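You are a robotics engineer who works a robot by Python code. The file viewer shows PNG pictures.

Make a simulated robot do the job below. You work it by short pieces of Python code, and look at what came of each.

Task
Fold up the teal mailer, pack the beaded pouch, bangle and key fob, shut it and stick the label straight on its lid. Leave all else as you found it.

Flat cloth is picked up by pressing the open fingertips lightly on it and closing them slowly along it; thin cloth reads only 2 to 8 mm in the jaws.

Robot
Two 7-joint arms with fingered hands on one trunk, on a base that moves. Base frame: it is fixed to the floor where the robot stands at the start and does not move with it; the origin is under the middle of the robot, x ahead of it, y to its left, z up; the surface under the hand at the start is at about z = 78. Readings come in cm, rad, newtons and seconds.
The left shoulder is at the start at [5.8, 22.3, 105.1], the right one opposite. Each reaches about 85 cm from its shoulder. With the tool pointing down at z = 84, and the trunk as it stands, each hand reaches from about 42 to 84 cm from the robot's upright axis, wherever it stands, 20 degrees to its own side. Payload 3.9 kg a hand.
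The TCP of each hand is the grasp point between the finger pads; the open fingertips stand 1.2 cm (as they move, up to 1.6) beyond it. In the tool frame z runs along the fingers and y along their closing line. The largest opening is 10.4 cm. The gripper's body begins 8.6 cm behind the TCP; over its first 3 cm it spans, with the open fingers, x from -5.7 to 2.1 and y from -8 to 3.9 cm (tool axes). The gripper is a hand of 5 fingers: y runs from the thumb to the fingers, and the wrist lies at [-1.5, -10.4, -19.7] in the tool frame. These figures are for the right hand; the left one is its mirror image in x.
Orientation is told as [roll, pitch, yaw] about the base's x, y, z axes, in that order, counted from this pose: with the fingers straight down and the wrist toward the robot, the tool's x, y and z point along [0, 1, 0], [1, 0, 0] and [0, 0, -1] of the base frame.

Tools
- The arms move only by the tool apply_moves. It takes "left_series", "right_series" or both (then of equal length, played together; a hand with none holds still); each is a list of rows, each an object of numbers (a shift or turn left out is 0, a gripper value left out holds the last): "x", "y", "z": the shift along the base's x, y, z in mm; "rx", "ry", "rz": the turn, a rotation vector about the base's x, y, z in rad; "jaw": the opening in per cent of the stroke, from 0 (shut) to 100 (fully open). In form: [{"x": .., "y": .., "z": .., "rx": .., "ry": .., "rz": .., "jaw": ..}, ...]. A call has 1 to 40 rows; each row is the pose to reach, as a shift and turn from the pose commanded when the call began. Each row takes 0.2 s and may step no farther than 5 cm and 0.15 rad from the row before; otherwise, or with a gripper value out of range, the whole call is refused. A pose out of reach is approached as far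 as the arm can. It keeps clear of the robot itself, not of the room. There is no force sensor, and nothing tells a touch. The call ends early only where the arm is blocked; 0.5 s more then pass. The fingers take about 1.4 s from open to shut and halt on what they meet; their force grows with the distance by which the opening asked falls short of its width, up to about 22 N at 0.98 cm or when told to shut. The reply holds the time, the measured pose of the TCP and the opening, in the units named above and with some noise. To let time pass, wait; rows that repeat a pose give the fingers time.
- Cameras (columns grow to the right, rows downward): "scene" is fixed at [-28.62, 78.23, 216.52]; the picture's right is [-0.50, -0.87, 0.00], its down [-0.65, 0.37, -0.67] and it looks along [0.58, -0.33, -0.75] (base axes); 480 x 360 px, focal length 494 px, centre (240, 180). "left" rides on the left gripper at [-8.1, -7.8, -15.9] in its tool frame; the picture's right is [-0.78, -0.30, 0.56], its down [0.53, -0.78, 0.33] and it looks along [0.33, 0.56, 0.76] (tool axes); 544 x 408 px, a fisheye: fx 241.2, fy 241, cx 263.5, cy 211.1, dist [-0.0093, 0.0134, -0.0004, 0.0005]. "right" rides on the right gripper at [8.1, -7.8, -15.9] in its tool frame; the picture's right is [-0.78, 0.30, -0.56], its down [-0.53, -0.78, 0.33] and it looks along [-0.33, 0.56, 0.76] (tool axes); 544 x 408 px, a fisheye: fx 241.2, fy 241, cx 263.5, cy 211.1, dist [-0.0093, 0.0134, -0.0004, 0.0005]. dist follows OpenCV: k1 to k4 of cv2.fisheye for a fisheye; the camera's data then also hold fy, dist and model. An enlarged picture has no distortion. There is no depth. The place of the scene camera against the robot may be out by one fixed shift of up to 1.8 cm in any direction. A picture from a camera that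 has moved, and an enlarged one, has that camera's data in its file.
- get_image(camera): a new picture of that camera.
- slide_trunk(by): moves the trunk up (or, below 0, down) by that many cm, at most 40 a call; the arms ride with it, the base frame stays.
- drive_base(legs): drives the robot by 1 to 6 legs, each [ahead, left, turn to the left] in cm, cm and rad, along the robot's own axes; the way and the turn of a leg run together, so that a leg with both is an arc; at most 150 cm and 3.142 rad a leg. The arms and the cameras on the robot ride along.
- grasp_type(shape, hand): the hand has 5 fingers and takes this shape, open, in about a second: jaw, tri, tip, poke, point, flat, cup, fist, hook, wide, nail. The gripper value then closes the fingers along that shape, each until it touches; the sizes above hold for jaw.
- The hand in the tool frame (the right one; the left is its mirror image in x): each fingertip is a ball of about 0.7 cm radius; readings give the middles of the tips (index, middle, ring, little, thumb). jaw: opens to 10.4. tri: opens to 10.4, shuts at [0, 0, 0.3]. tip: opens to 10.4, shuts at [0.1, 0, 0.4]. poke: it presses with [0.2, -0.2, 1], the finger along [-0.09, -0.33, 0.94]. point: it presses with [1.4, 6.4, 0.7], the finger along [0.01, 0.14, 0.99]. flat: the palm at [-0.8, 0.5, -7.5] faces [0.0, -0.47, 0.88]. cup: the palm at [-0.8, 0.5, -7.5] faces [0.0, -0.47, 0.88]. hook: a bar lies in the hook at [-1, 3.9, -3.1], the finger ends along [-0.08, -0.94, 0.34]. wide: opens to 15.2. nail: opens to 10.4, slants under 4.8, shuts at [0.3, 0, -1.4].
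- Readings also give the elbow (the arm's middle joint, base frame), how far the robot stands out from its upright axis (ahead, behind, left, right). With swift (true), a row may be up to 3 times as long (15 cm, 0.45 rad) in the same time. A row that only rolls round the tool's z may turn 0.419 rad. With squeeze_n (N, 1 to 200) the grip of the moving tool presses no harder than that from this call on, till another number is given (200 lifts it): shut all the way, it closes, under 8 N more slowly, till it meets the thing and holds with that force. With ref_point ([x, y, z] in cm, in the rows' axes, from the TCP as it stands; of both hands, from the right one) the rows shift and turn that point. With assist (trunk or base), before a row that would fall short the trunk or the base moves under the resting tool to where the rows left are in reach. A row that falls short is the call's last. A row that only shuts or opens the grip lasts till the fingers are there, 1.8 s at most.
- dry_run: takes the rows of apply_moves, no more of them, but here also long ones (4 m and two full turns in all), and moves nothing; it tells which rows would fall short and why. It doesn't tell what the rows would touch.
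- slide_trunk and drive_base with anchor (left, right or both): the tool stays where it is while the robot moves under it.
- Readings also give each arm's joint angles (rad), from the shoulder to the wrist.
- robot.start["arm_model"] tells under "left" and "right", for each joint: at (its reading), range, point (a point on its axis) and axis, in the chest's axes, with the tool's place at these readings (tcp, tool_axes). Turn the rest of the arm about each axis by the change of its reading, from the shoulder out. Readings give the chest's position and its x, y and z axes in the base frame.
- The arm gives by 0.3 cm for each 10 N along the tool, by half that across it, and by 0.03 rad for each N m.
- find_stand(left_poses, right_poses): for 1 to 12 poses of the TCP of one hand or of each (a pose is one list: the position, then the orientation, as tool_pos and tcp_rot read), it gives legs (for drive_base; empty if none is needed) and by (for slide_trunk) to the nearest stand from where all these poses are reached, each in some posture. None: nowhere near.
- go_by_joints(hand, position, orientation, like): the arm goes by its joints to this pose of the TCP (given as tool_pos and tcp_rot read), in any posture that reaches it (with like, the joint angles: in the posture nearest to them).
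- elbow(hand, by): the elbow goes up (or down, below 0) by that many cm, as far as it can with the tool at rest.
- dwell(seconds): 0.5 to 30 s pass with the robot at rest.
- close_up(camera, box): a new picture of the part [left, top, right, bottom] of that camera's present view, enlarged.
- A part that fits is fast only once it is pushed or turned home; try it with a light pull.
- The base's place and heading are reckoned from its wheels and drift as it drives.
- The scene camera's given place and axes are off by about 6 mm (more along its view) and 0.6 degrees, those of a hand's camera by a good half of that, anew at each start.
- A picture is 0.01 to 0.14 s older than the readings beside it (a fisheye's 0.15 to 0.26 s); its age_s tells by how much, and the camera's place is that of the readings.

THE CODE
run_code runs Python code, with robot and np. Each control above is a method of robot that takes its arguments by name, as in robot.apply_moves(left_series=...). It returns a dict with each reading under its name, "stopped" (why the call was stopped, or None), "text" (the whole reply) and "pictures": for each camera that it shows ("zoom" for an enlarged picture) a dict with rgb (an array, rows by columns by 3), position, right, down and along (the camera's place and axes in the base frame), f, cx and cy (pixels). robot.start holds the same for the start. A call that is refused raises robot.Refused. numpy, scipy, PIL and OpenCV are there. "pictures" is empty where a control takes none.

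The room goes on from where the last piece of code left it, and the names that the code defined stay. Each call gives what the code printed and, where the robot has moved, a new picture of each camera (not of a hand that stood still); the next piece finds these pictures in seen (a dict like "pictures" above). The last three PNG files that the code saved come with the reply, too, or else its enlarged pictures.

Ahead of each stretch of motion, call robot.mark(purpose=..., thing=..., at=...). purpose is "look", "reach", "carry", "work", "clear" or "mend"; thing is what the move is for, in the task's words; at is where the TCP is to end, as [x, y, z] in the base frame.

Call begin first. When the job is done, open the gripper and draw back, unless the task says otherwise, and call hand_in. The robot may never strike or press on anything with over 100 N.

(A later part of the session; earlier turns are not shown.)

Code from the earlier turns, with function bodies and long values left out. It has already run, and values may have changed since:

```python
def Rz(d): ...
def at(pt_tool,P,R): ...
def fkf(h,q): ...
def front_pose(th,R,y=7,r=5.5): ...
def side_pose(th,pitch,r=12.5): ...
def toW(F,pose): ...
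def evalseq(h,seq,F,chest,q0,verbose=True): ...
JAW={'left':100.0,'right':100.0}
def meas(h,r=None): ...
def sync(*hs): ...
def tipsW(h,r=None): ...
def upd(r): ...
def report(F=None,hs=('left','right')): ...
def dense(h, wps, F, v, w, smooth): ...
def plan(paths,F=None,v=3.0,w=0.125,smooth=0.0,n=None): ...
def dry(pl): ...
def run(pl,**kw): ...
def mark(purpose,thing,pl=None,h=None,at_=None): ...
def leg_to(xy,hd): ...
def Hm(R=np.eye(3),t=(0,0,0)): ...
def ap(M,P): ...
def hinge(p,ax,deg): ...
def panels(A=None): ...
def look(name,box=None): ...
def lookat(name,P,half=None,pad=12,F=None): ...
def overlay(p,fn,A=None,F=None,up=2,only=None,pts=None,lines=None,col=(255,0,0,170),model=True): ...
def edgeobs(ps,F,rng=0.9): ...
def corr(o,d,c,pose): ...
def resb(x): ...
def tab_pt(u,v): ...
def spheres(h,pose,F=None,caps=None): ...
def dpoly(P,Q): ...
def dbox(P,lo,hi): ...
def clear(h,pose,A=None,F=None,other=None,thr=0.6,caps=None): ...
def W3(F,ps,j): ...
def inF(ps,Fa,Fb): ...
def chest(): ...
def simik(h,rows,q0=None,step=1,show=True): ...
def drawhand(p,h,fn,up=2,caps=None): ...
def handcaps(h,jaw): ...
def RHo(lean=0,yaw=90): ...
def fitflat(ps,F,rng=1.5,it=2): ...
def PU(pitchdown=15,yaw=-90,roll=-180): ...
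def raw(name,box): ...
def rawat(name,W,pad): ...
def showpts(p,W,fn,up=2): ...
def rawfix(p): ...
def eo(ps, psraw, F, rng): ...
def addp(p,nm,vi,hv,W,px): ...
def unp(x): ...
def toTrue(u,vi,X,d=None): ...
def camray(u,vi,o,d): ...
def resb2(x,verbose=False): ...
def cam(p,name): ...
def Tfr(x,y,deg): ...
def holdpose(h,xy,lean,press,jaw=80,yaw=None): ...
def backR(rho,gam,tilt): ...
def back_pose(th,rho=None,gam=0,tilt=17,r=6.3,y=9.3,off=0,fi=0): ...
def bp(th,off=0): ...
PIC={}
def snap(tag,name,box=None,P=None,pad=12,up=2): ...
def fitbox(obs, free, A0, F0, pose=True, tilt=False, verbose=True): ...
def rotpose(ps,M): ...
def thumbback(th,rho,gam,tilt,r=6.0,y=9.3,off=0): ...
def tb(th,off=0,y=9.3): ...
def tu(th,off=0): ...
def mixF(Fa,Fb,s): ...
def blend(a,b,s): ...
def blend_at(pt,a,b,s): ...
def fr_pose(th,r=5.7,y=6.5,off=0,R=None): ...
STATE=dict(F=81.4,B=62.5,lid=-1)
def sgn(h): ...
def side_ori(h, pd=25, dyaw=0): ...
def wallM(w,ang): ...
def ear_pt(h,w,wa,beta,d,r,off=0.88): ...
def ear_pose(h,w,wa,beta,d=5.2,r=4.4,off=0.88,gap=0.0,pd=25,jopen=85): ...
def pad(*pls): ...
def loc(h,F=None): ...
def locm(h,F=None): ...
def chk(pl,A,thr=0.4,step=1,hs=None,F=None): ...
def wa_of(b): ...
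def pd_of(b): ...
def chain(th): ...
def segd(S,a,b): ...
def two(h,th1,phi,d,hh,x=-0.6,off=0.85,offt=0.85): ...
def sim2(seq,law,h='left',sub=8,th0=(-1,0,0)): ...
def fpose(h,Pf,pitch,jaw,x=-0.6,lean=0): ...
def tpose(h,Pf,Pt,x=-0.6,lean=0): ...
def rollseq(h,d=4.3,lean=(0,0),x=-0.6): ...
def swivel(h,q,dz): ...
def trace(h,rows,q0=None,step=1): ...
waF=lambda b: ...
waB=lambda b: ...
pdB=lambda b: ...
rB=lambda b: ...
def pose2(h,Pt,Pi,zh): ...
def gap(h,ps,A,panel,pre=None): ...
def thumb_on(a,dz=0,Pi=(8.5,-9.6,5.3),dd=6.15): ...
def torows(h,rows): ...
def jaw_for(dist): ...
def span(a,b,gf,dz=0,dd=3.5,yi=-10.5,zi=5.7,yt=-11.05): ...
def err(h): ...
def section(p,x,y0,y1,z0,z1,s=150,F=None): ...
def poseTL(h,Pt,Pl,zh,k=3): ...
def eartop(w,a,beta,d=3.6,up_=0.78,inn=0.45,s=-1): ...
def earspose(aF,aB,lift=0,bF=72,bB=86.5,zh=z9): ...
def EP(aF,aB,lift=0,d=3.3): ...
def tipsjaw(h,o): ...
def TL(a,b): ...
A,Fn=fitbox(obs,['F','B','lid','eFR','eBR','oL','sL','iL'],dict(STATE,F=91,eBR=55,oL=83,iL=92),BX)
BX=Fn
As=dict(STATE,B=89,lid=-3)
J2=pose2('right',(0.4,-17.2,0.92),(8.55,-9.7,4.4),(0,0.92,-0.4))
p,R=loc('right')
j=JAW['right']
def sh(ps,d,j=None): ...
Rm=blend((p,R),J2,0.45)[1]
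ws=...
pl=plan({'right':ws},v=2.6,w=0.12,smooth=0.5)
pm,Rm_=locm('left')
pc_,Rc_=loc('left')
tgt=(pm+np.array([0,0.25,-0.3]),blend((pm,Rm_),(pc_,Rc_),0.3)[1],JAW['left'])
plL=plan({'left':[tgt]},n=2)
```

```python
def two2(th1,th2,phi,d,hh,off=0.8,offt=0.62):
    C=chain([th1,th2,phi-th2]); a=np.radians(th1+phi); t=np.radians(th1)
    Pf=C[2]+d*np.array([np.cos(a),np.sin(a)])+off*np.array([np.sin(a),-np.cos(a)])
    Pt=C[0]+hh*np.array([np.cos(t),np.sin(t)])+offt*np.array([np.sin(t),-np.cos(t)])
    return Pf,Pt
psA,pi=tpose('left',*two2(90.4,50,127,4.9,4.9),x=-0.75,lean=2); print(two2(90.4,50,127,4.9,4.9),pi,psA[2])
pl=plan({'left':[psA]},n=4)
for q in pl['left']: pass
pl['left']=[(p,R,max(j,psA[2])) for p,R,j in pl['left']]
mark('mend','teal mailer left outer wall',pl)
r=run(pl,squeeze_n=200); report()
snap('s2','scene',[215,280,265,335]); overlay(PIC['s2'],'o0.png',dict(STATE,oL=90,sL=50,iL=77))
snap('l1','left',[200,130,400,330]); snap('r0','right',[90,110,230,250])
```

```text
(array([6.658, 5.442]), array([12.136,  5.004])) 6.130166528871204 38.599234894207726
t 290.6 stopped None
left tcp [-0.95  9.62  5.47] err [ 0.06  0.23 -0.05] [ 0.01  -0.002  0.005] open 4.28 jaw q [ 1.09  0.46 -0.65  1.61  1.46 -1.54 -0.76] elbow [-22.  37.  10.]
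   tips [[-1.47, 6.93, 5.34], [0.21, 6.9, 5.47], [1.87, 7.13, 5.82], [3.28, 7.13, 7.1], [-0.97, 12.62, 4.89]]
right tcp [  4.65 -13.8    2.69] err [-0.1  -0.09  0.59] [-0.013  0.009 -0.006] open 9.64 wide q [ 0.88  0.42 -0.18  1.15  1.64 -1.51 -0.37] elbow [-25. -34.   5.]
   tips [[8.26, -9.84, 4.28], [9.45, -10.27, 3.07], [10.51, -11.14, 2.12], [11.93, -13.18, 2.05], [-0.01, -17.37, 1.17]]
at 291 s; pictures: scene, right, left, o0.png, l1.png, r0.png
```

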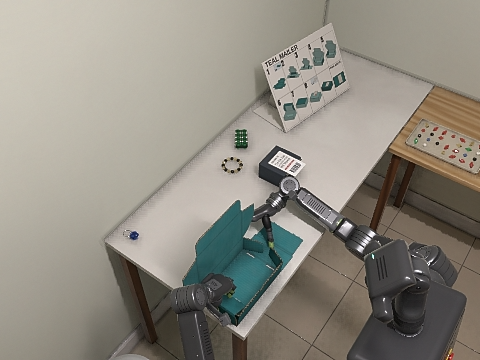

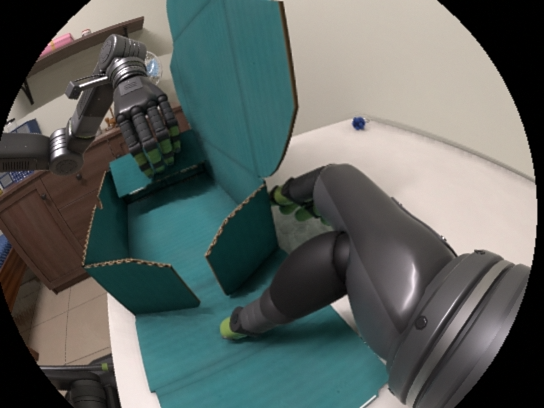

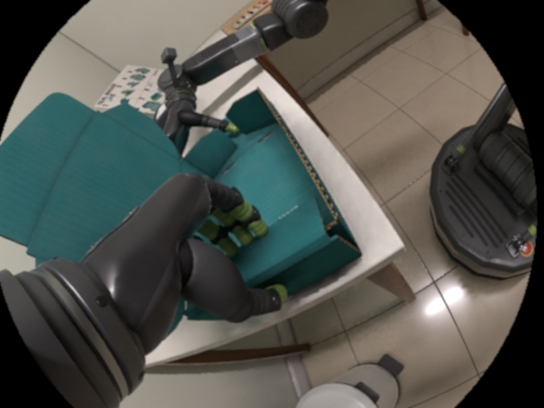

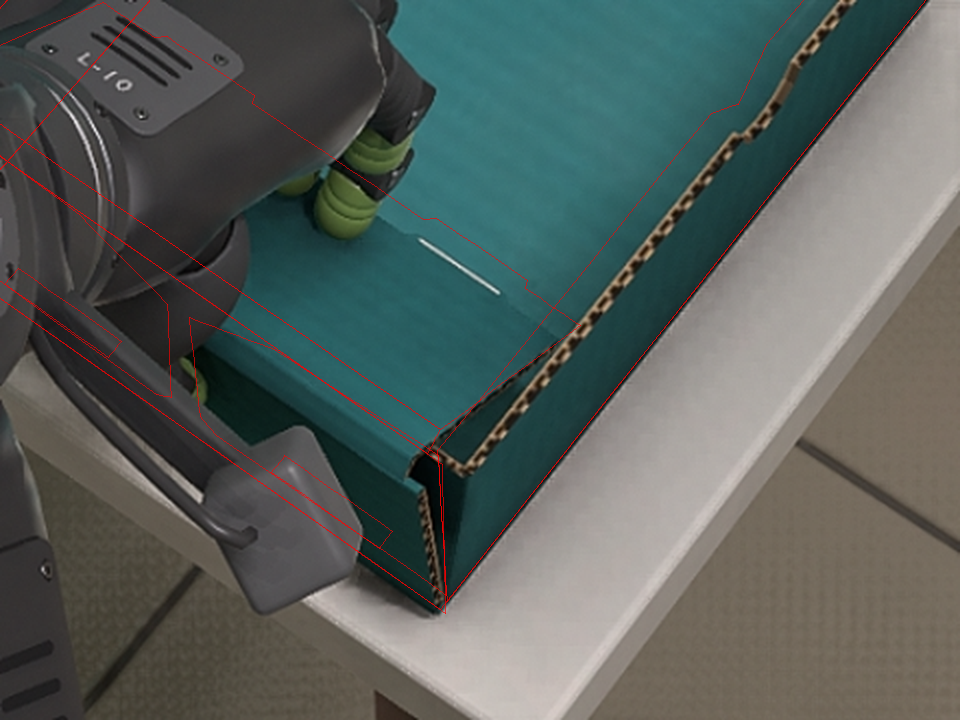

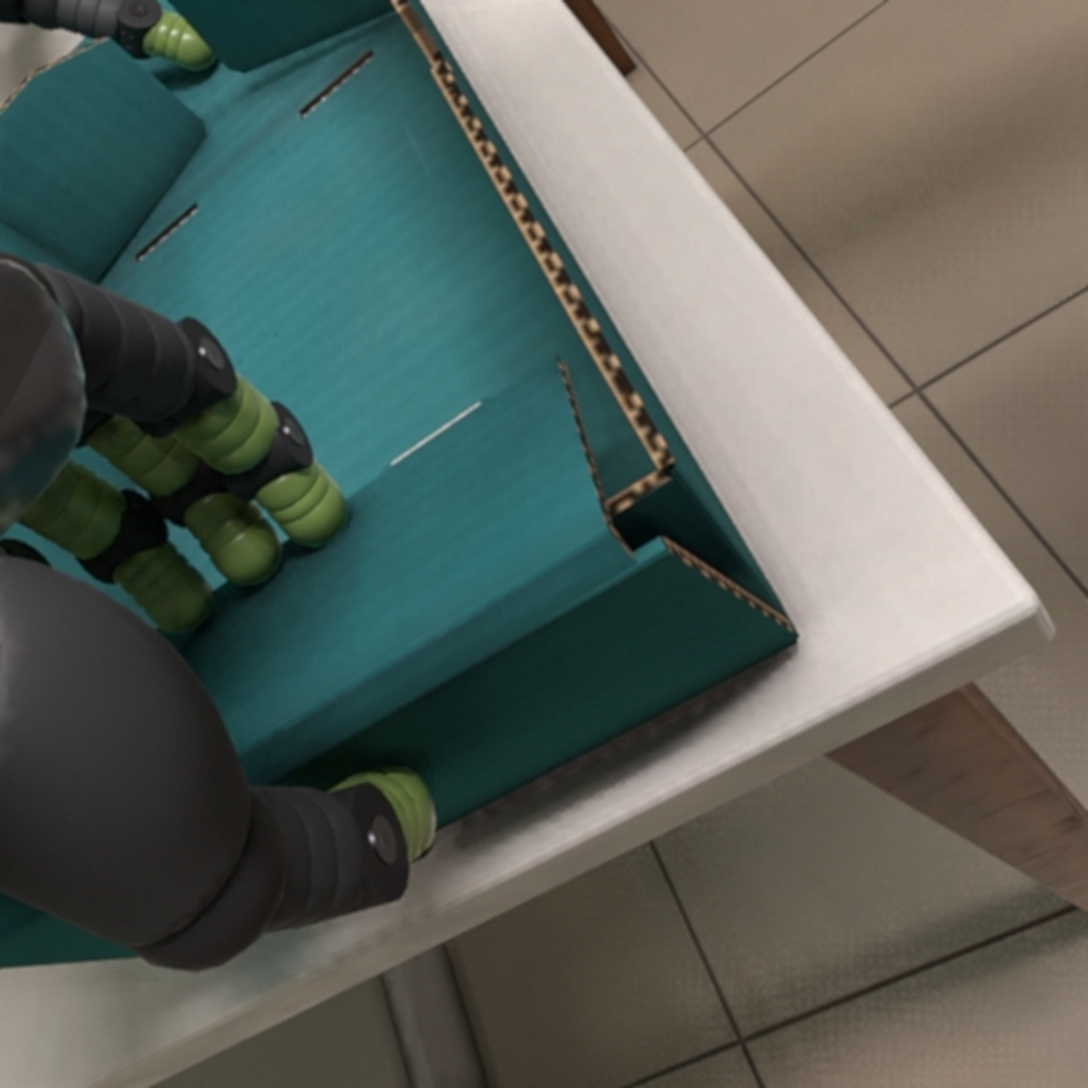

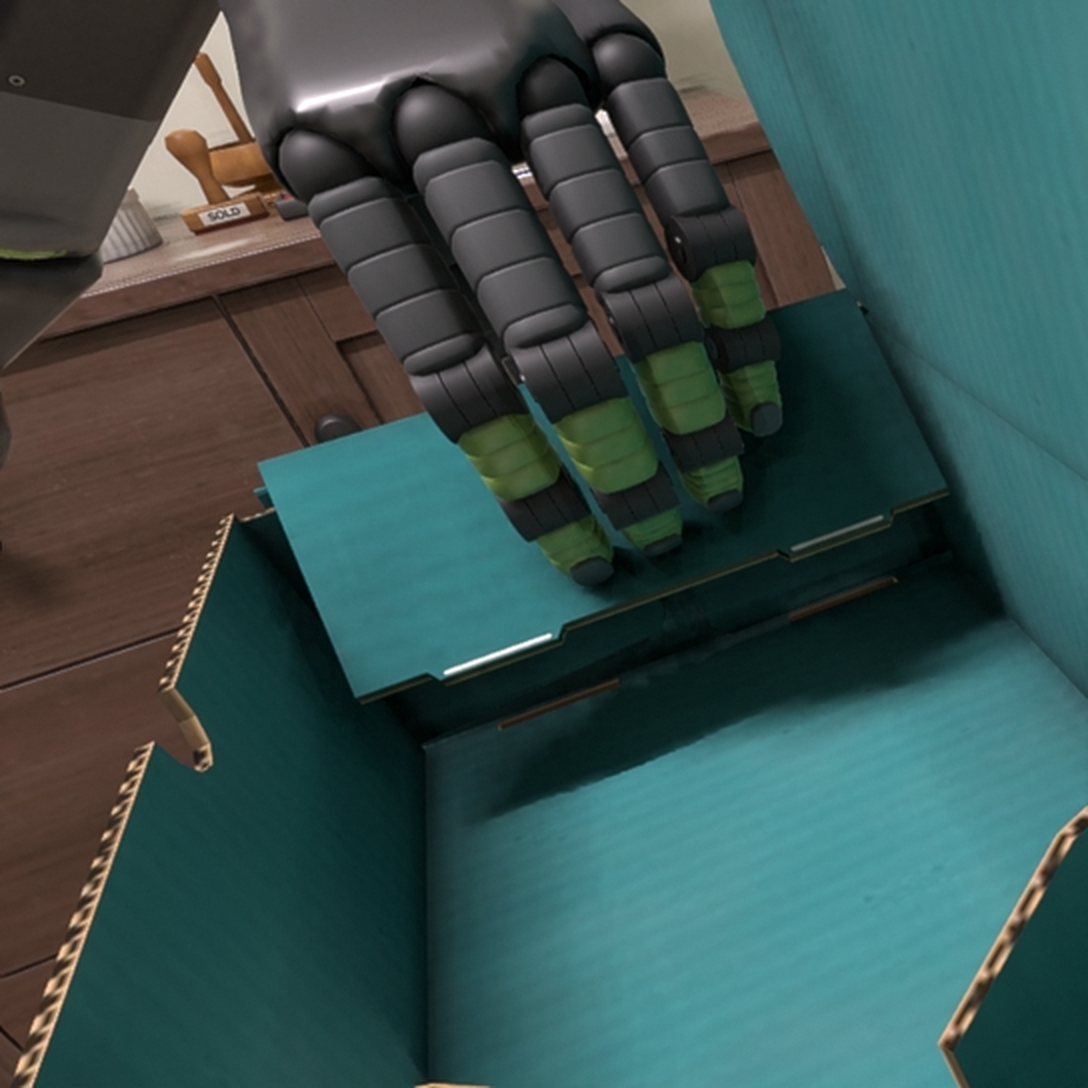

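```python
snap('l2','left',[160,290,215,345]); snap('r1','right',[185,135,215,165]); snap('l3','left',[300,205,355,260])
```

```text
at 291 s; pictures: l2.png, r1.png, l3.png
```

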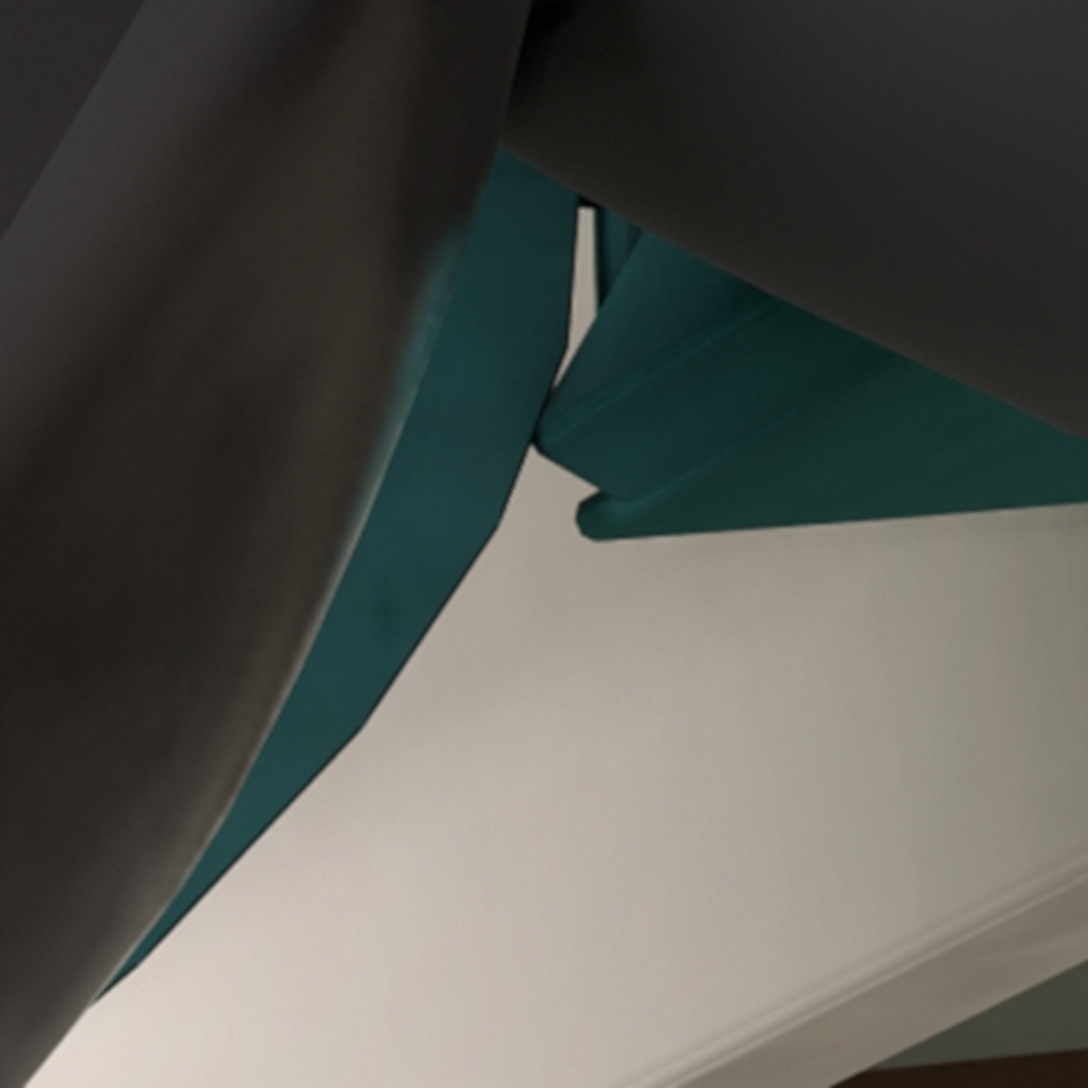

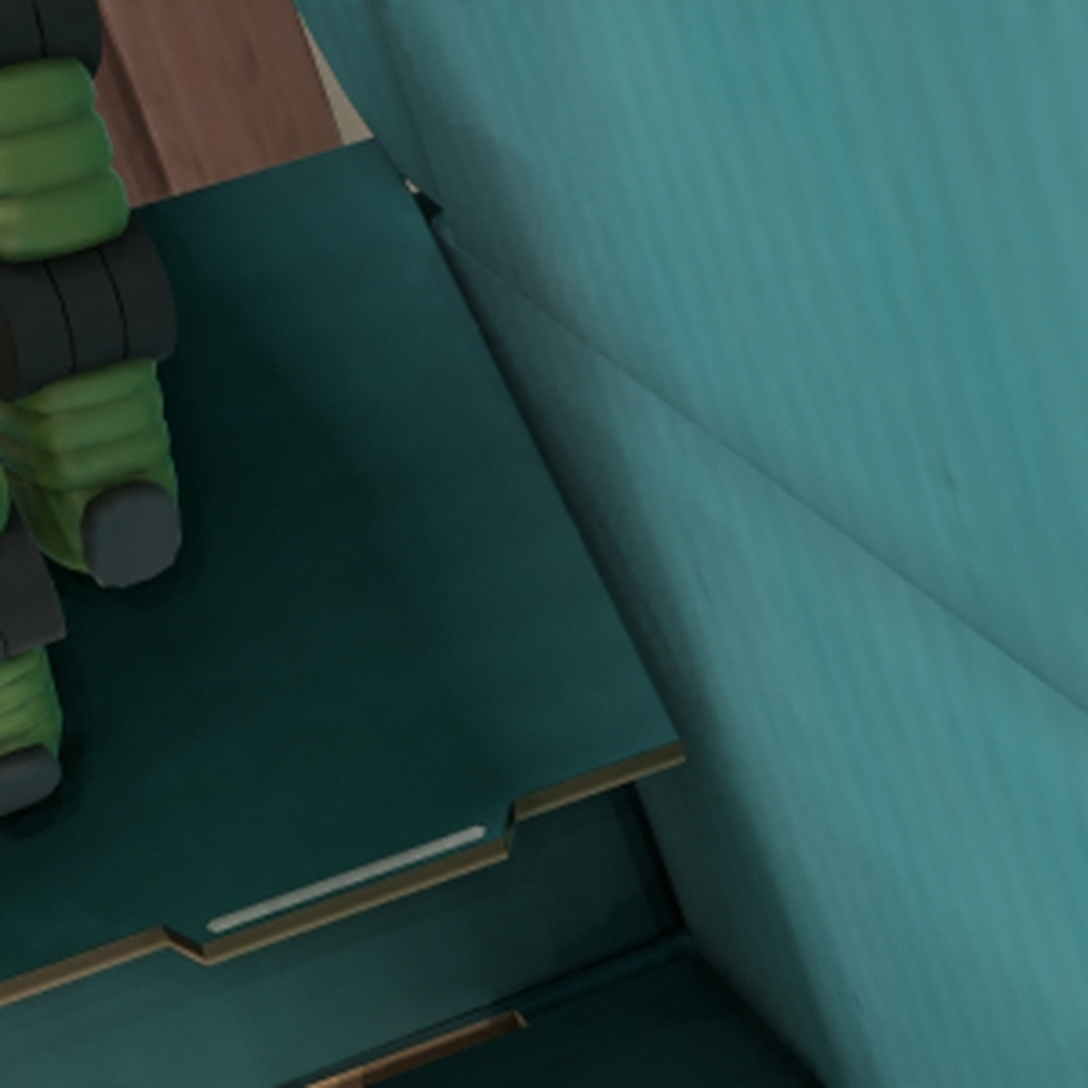

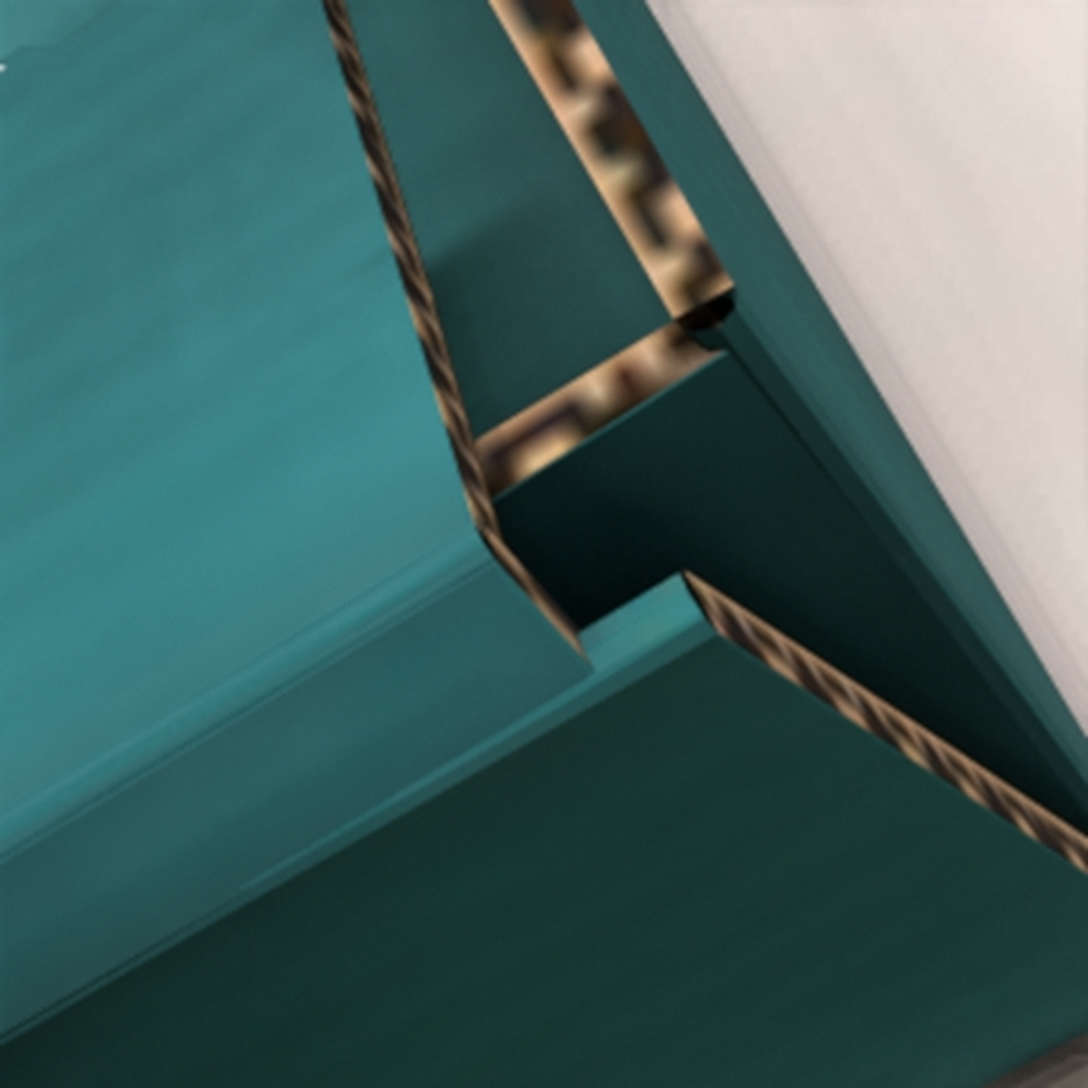

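```python
p,R=loc('right'); tp=tipsjaw('right',JAW['right']*0.104); Pth=p+R@tp[4]
Rn=Rz(-2.8)@R; pn=at(tp[4],Pth,Rn)[0]
print((p+R@tp[0]).round(2),(pn+Rn@tp[0]).round(2))
plR=plan({'right':[(pn,Rn,JAW['right'])]},n=2)
pA=(psA[0],psA[1],psA[2])
a=plan({'left':[sh(pA,(0,0.55,0.1))]},n=2)['left']
b=[W3(BX,sh(pA,(0,0.55*u,0.1*u))[:2],pA[2]) for u in (1,0.7,0.3,0)]
pl=pad({'left':a+b},plR)
mark('mend','teal mailer left outer wall',pl,h='left')
r=run(pl); report()
snap('s2','scene',[215,280,265,335]); overlay(PIC['s2'],'o0.png',dict(STATE,oL=90,sL=50,iL=77,F=85,B=88))
snap('l2','left',[160,280,225,345]); snap('l3','left',[290,195,365,270])
```

```text
[ 8.55 -9.7   3.9 ] [  8.91 -10.11   3.9 ]
t 292.3 stopped None
left tcp [-1.03  9.33  5.38] err [-0.02 -0.06 -0.14] [ 0.004 -0.     0.   ] open 4.21 jaw q [ 1.09  0.46 -0.65  1.61  1.46 -1.54 -0.76] elbow [-22.  37.  10.]
   tips [[-1.62, 6.73, 5.3], [0.12, 6.61, 5.39], [1.72, 7.09, 5.67], [3.24, 6.98, 7.01], [-1.01, 12.29, 4.74]]
right tcp [  5.   -13.93   2.38] err [0.08 0.   0.28] [-0.012  0.005 -0.005] open 10.25 wide q [ 0.84  0.42 -0.17  1.19  1.63 -1.47 -0.34] elbow [-25. -34.   5.]
   tips [[8.79, -10.15, 3.99], [9.96, -10.63, 2.79], [10.98, -11.55, 1.84], [12.3, -13.66, 1.77], [0.29, -17.02, 1.18]]
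at 292 s; pictures: scene, right, o0.png, l2.png, l3.png
```

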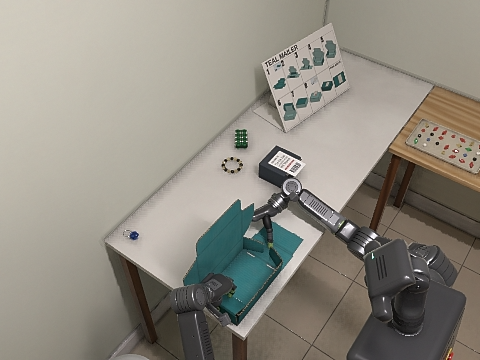

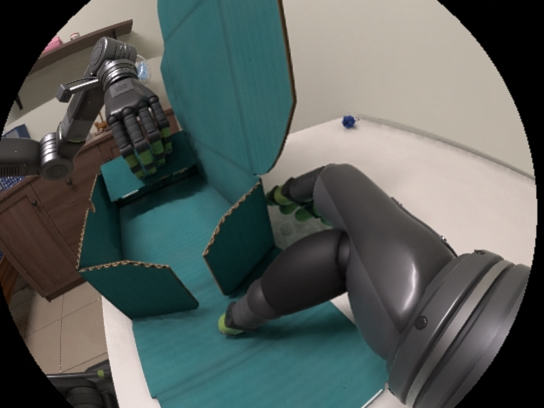

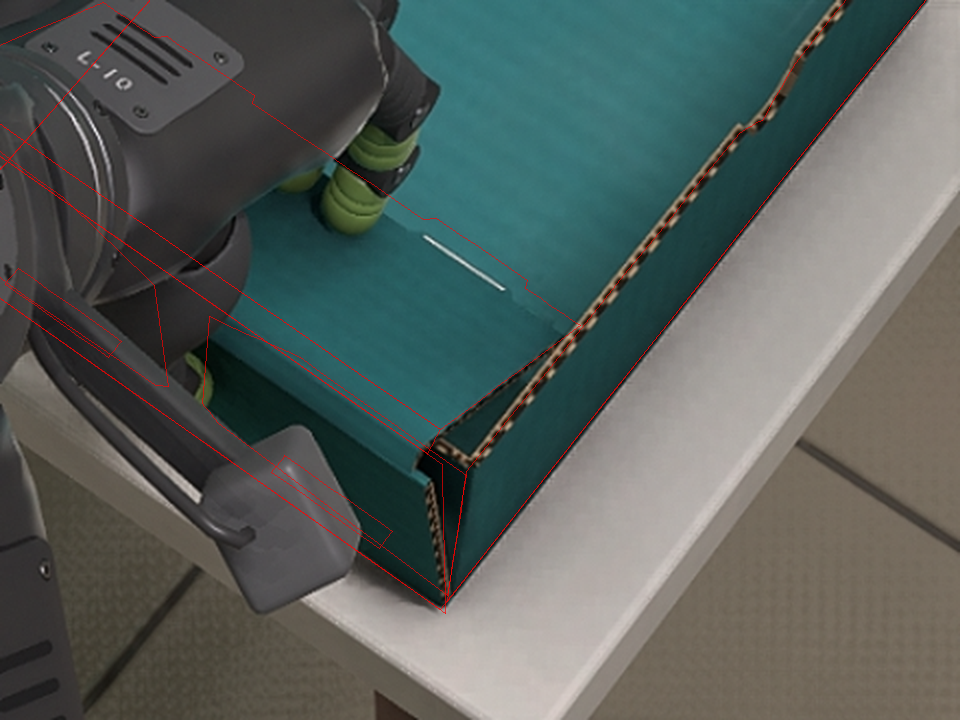

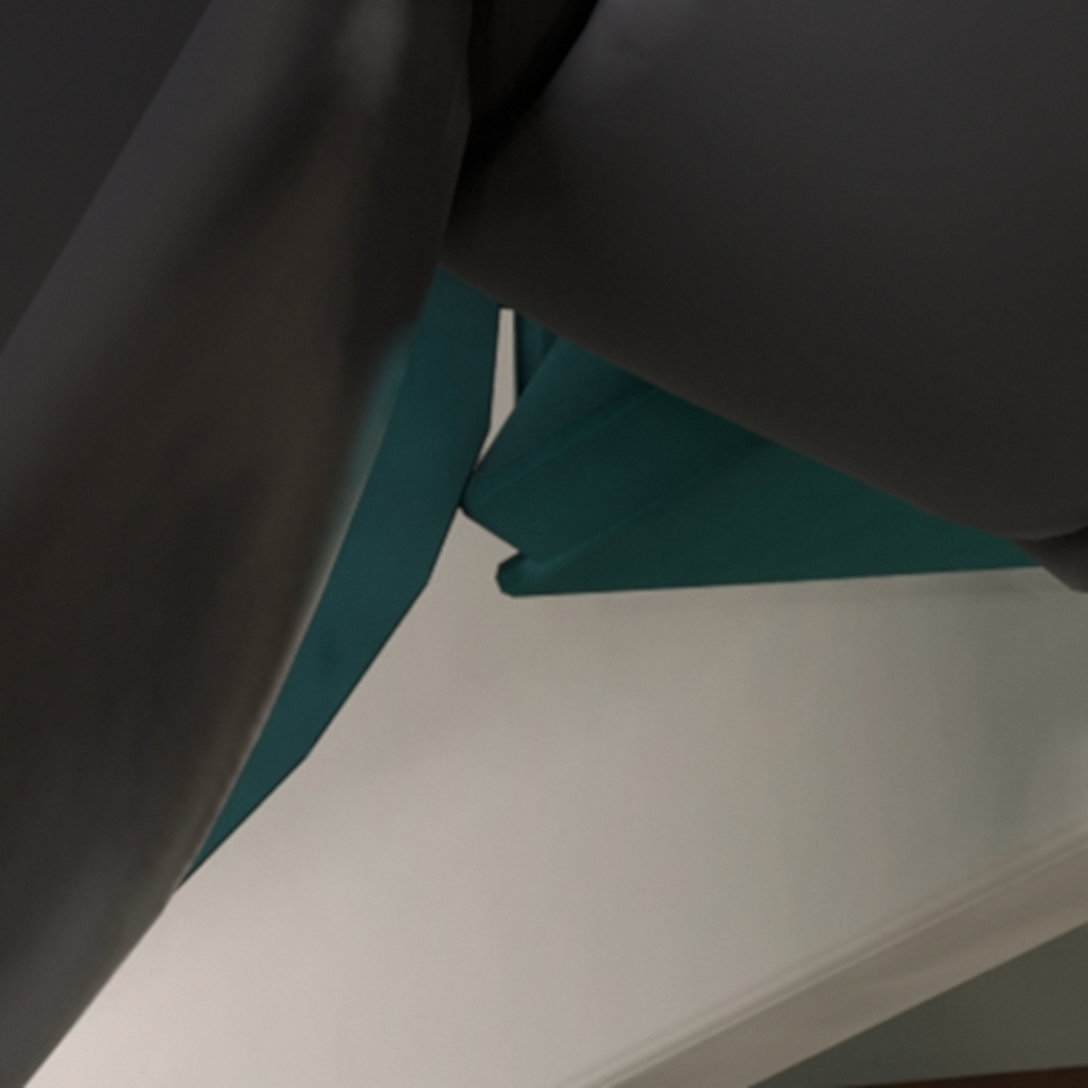

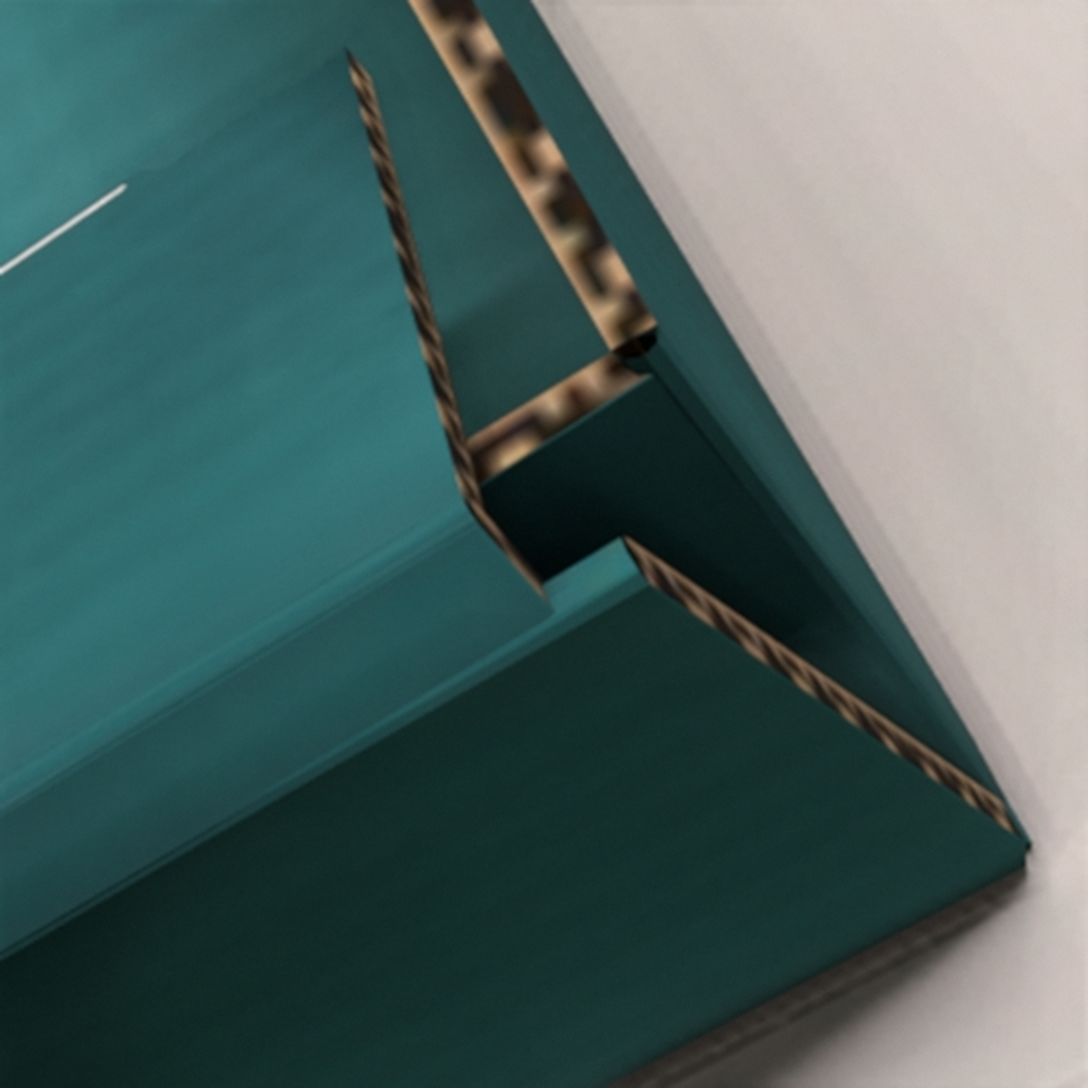

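```python
snap('s2','scene',[185,195,315,345]); overlay(PIC['s2'],'o0.png',dict(STATE,oL=85,sL=45,iL=85,F=85,B=90,lid=0))
snap('r0','right'); overlay(PIC['r0'],'o1.png',dict(STATE,oL=85,sL=45,iL=85,F=85,B=90,lid=0))
snap('r1','right',[235,160,315,260])
```

```text
at 292 s; pictures: r0.png, o1.png, r1.png
```

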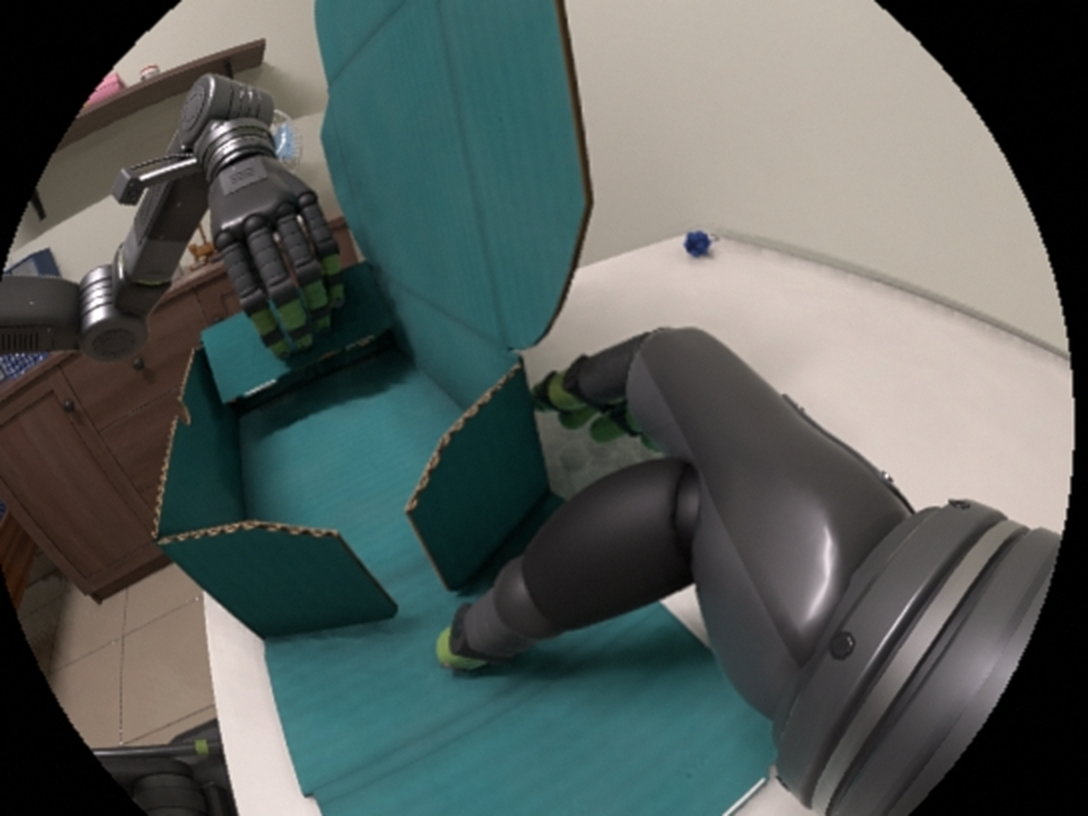

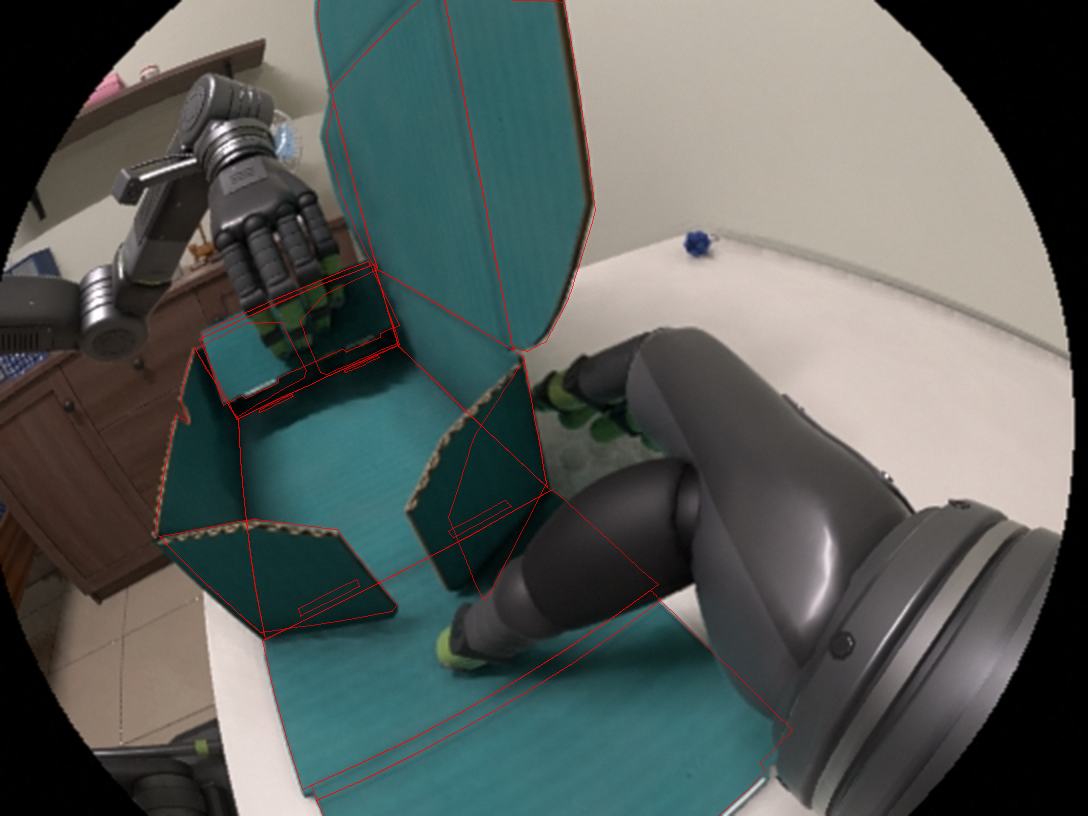

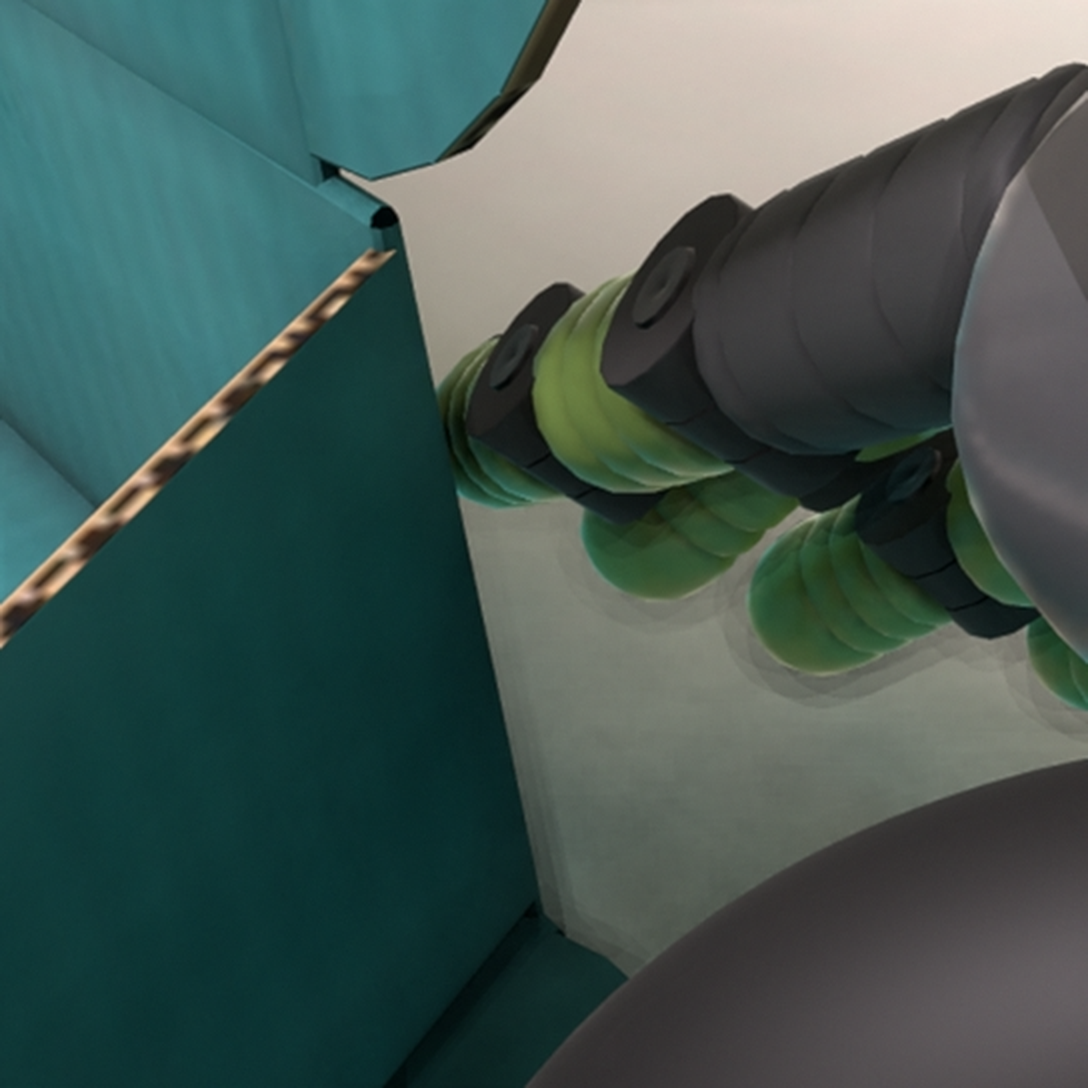

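```python
p,R=loc('right'); tp=tipsjaw('right',JAW['right']*0.104); Pth=p+R@tp[4]
Rn=Rz(1.7)@R; pn=at(tp[4],Pth,Rn)[0]
plR=plan({'right':[(pn+[0,0,-0.1],Rn,JAW['right'])]},n=2)
ps1,pi1=tpose('left',*two2(78,45,116,4.9,4.9),x=-0.75,lean=2)
ps2,pi2=tpose('left',*two2(90.4,47,114,4.9,4.9),x=-0.75,lean=2)
print(two2(78,45,116,4.9,4.9),pi1,ps1[2],two2(90.4,47,114,4.9,4.9),pi2,ps2[2])
ps1=(ps1[0],ps1[1],ps2[2]) if abs(ps1[2]-ps2[2])<4 else ps1
a=plan({'left':[ps1]},n=4)['left']
b=[W3(BX,blend(ps1,ps2,u),ps1[2]+(ps2[2]-ps1[2])*u) for u in (0,0.2,0.5,0.8,1)]
pl=pad({'left':a+b},plR)
mark('mend','teal mailer left outer wall',pl,h='left')
r=run(pl); report()
snap('s2','scene',[215,280,265,335]); overlay(PIC['s2'],'o0.png',dict(STATE,oL=90,sL=47,iL=67,F=85,B=88))
snap('l2','left',[150,270,235,355]); snap('r0','right'); overlay(PIC['r0'],'o1.png',dict(STATE,oL=90,sL=47,iL=67,F=85,B=88,lid=0,eBR=68))
```

```text
(array([7.793, 7.334]), array([13.175,  4.764])) 26.969411985006136 43.13571106657782 (array([6.265, 6.51 ]), array([12.136,  5.004])) 15.805065609028722 44.070740295839734
t 294.7 stopped None
left tcp [-1.01  9.14  5.76] err [ 0.   -0.11 -0.29] [ 0.005 -0.     0.001] open 4.52 jaw q [ 1.01  0.48 -0.56  1.6   1.56 -1.47 -0.84] elbow [-24.  38.   9.]
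   tips [[-1.63, 6.36, 6.19], [0.1, 6.34, 6.16], [1.78, 6.71, 6.56], [3.26, 6.9, 7.84], [-1.13, 12.23, 4.61]]
right tcp [  4.84 -13.73   2.34] err [0.01 0.07 0.34] [-0.01   0.007 -0.006] open 10.25 wide q [ 0.86  0.42 -0.18  1.16  1.64 -1.49 -0.36] elbow [-25. -34.   5.]
   tips [[8.58, -9.97, 3.85], [9.7, -10.29, 2.74], [10.74, -11.18, 1.78], [12.12, -13.24, 1.72], [0.21, -16.95, 1.15]]
at 295 s; pictures: scene, left, l2.png, r0.png, o1.png
```

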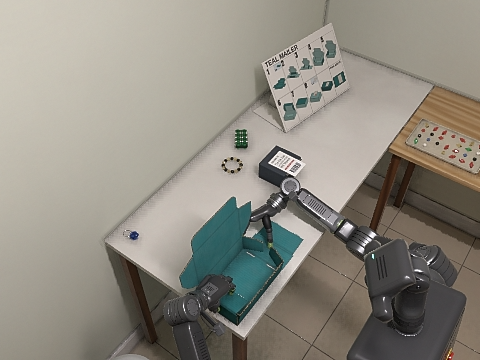

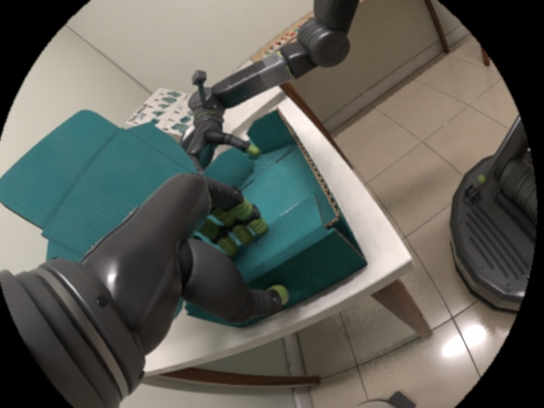

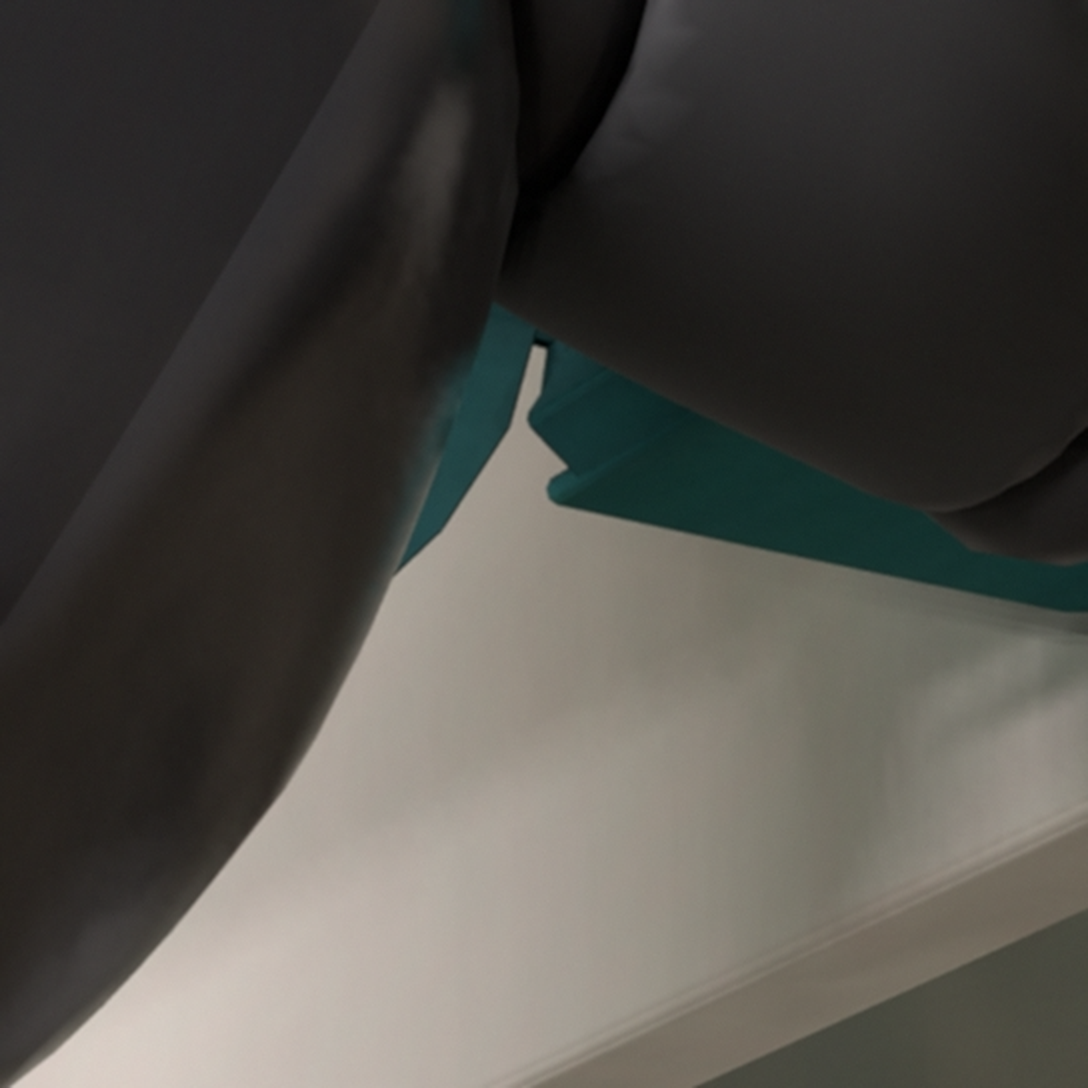

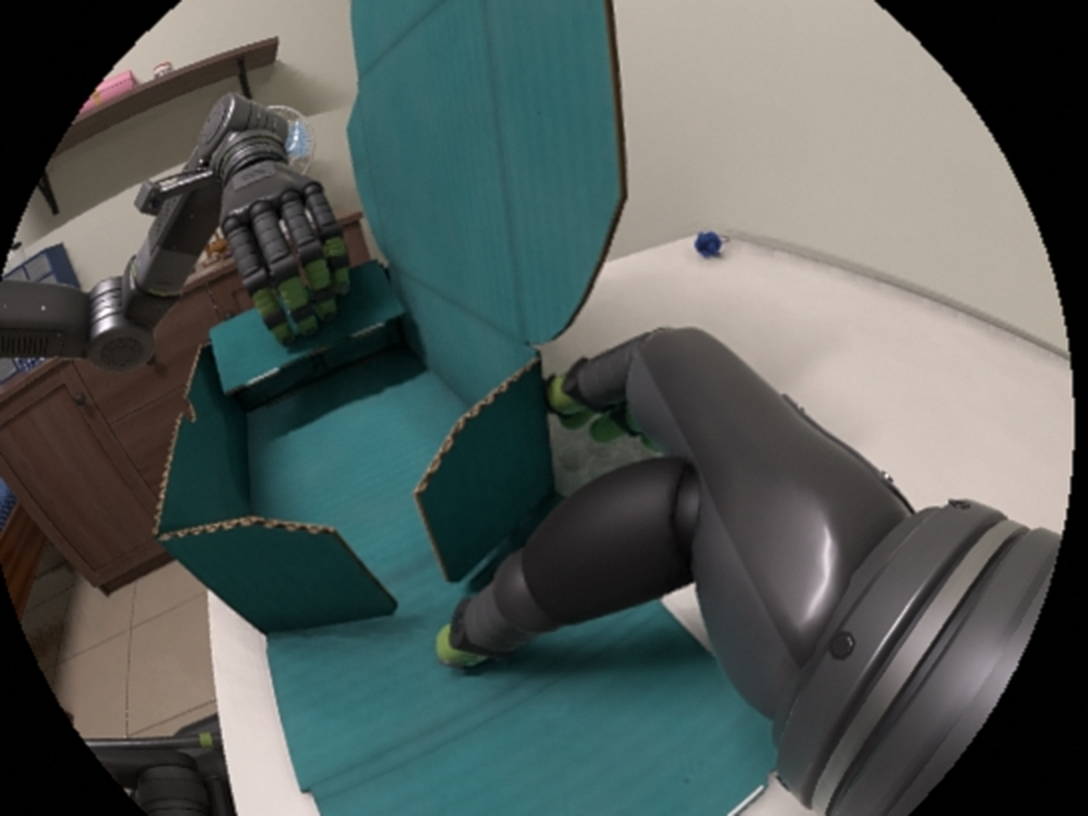

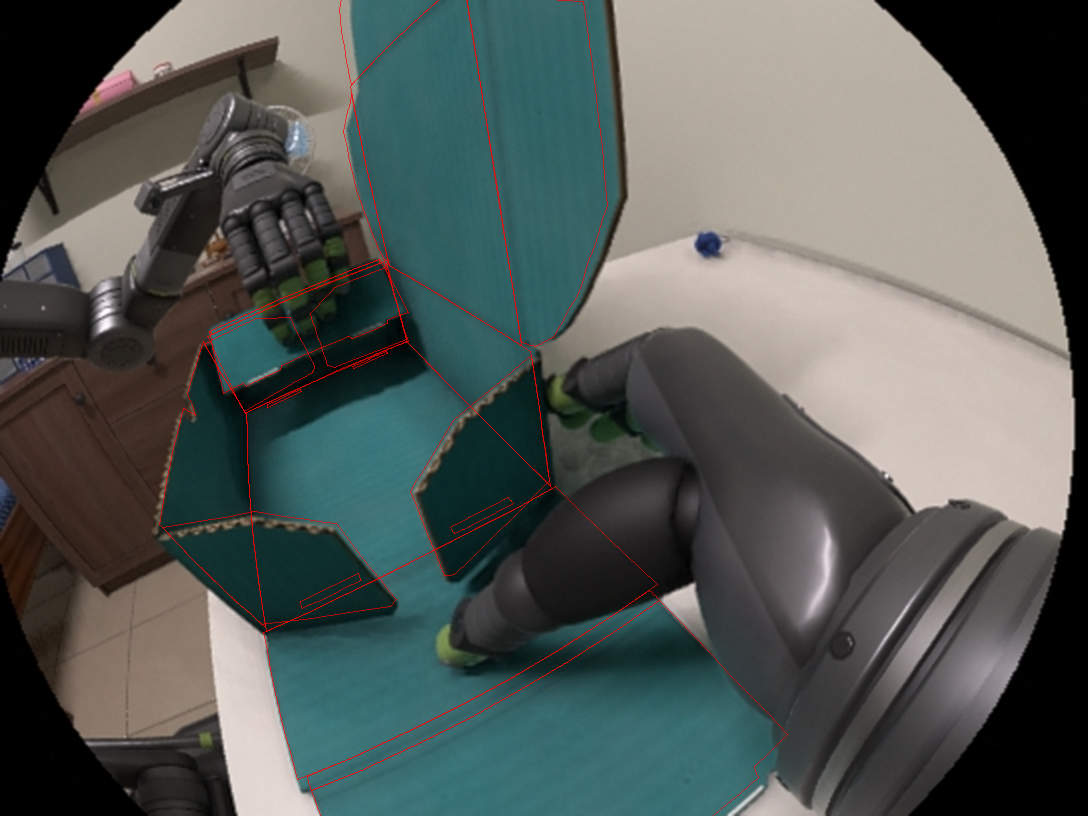

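```python
snap('l3','left',[295,195,385,285]); snap('s2','scene',[220,290,260,335]); snap('s3','scene',[195,215,315,345])
```

```text
at 295 s; pictures: l3.png, s2.png, s3.png
```

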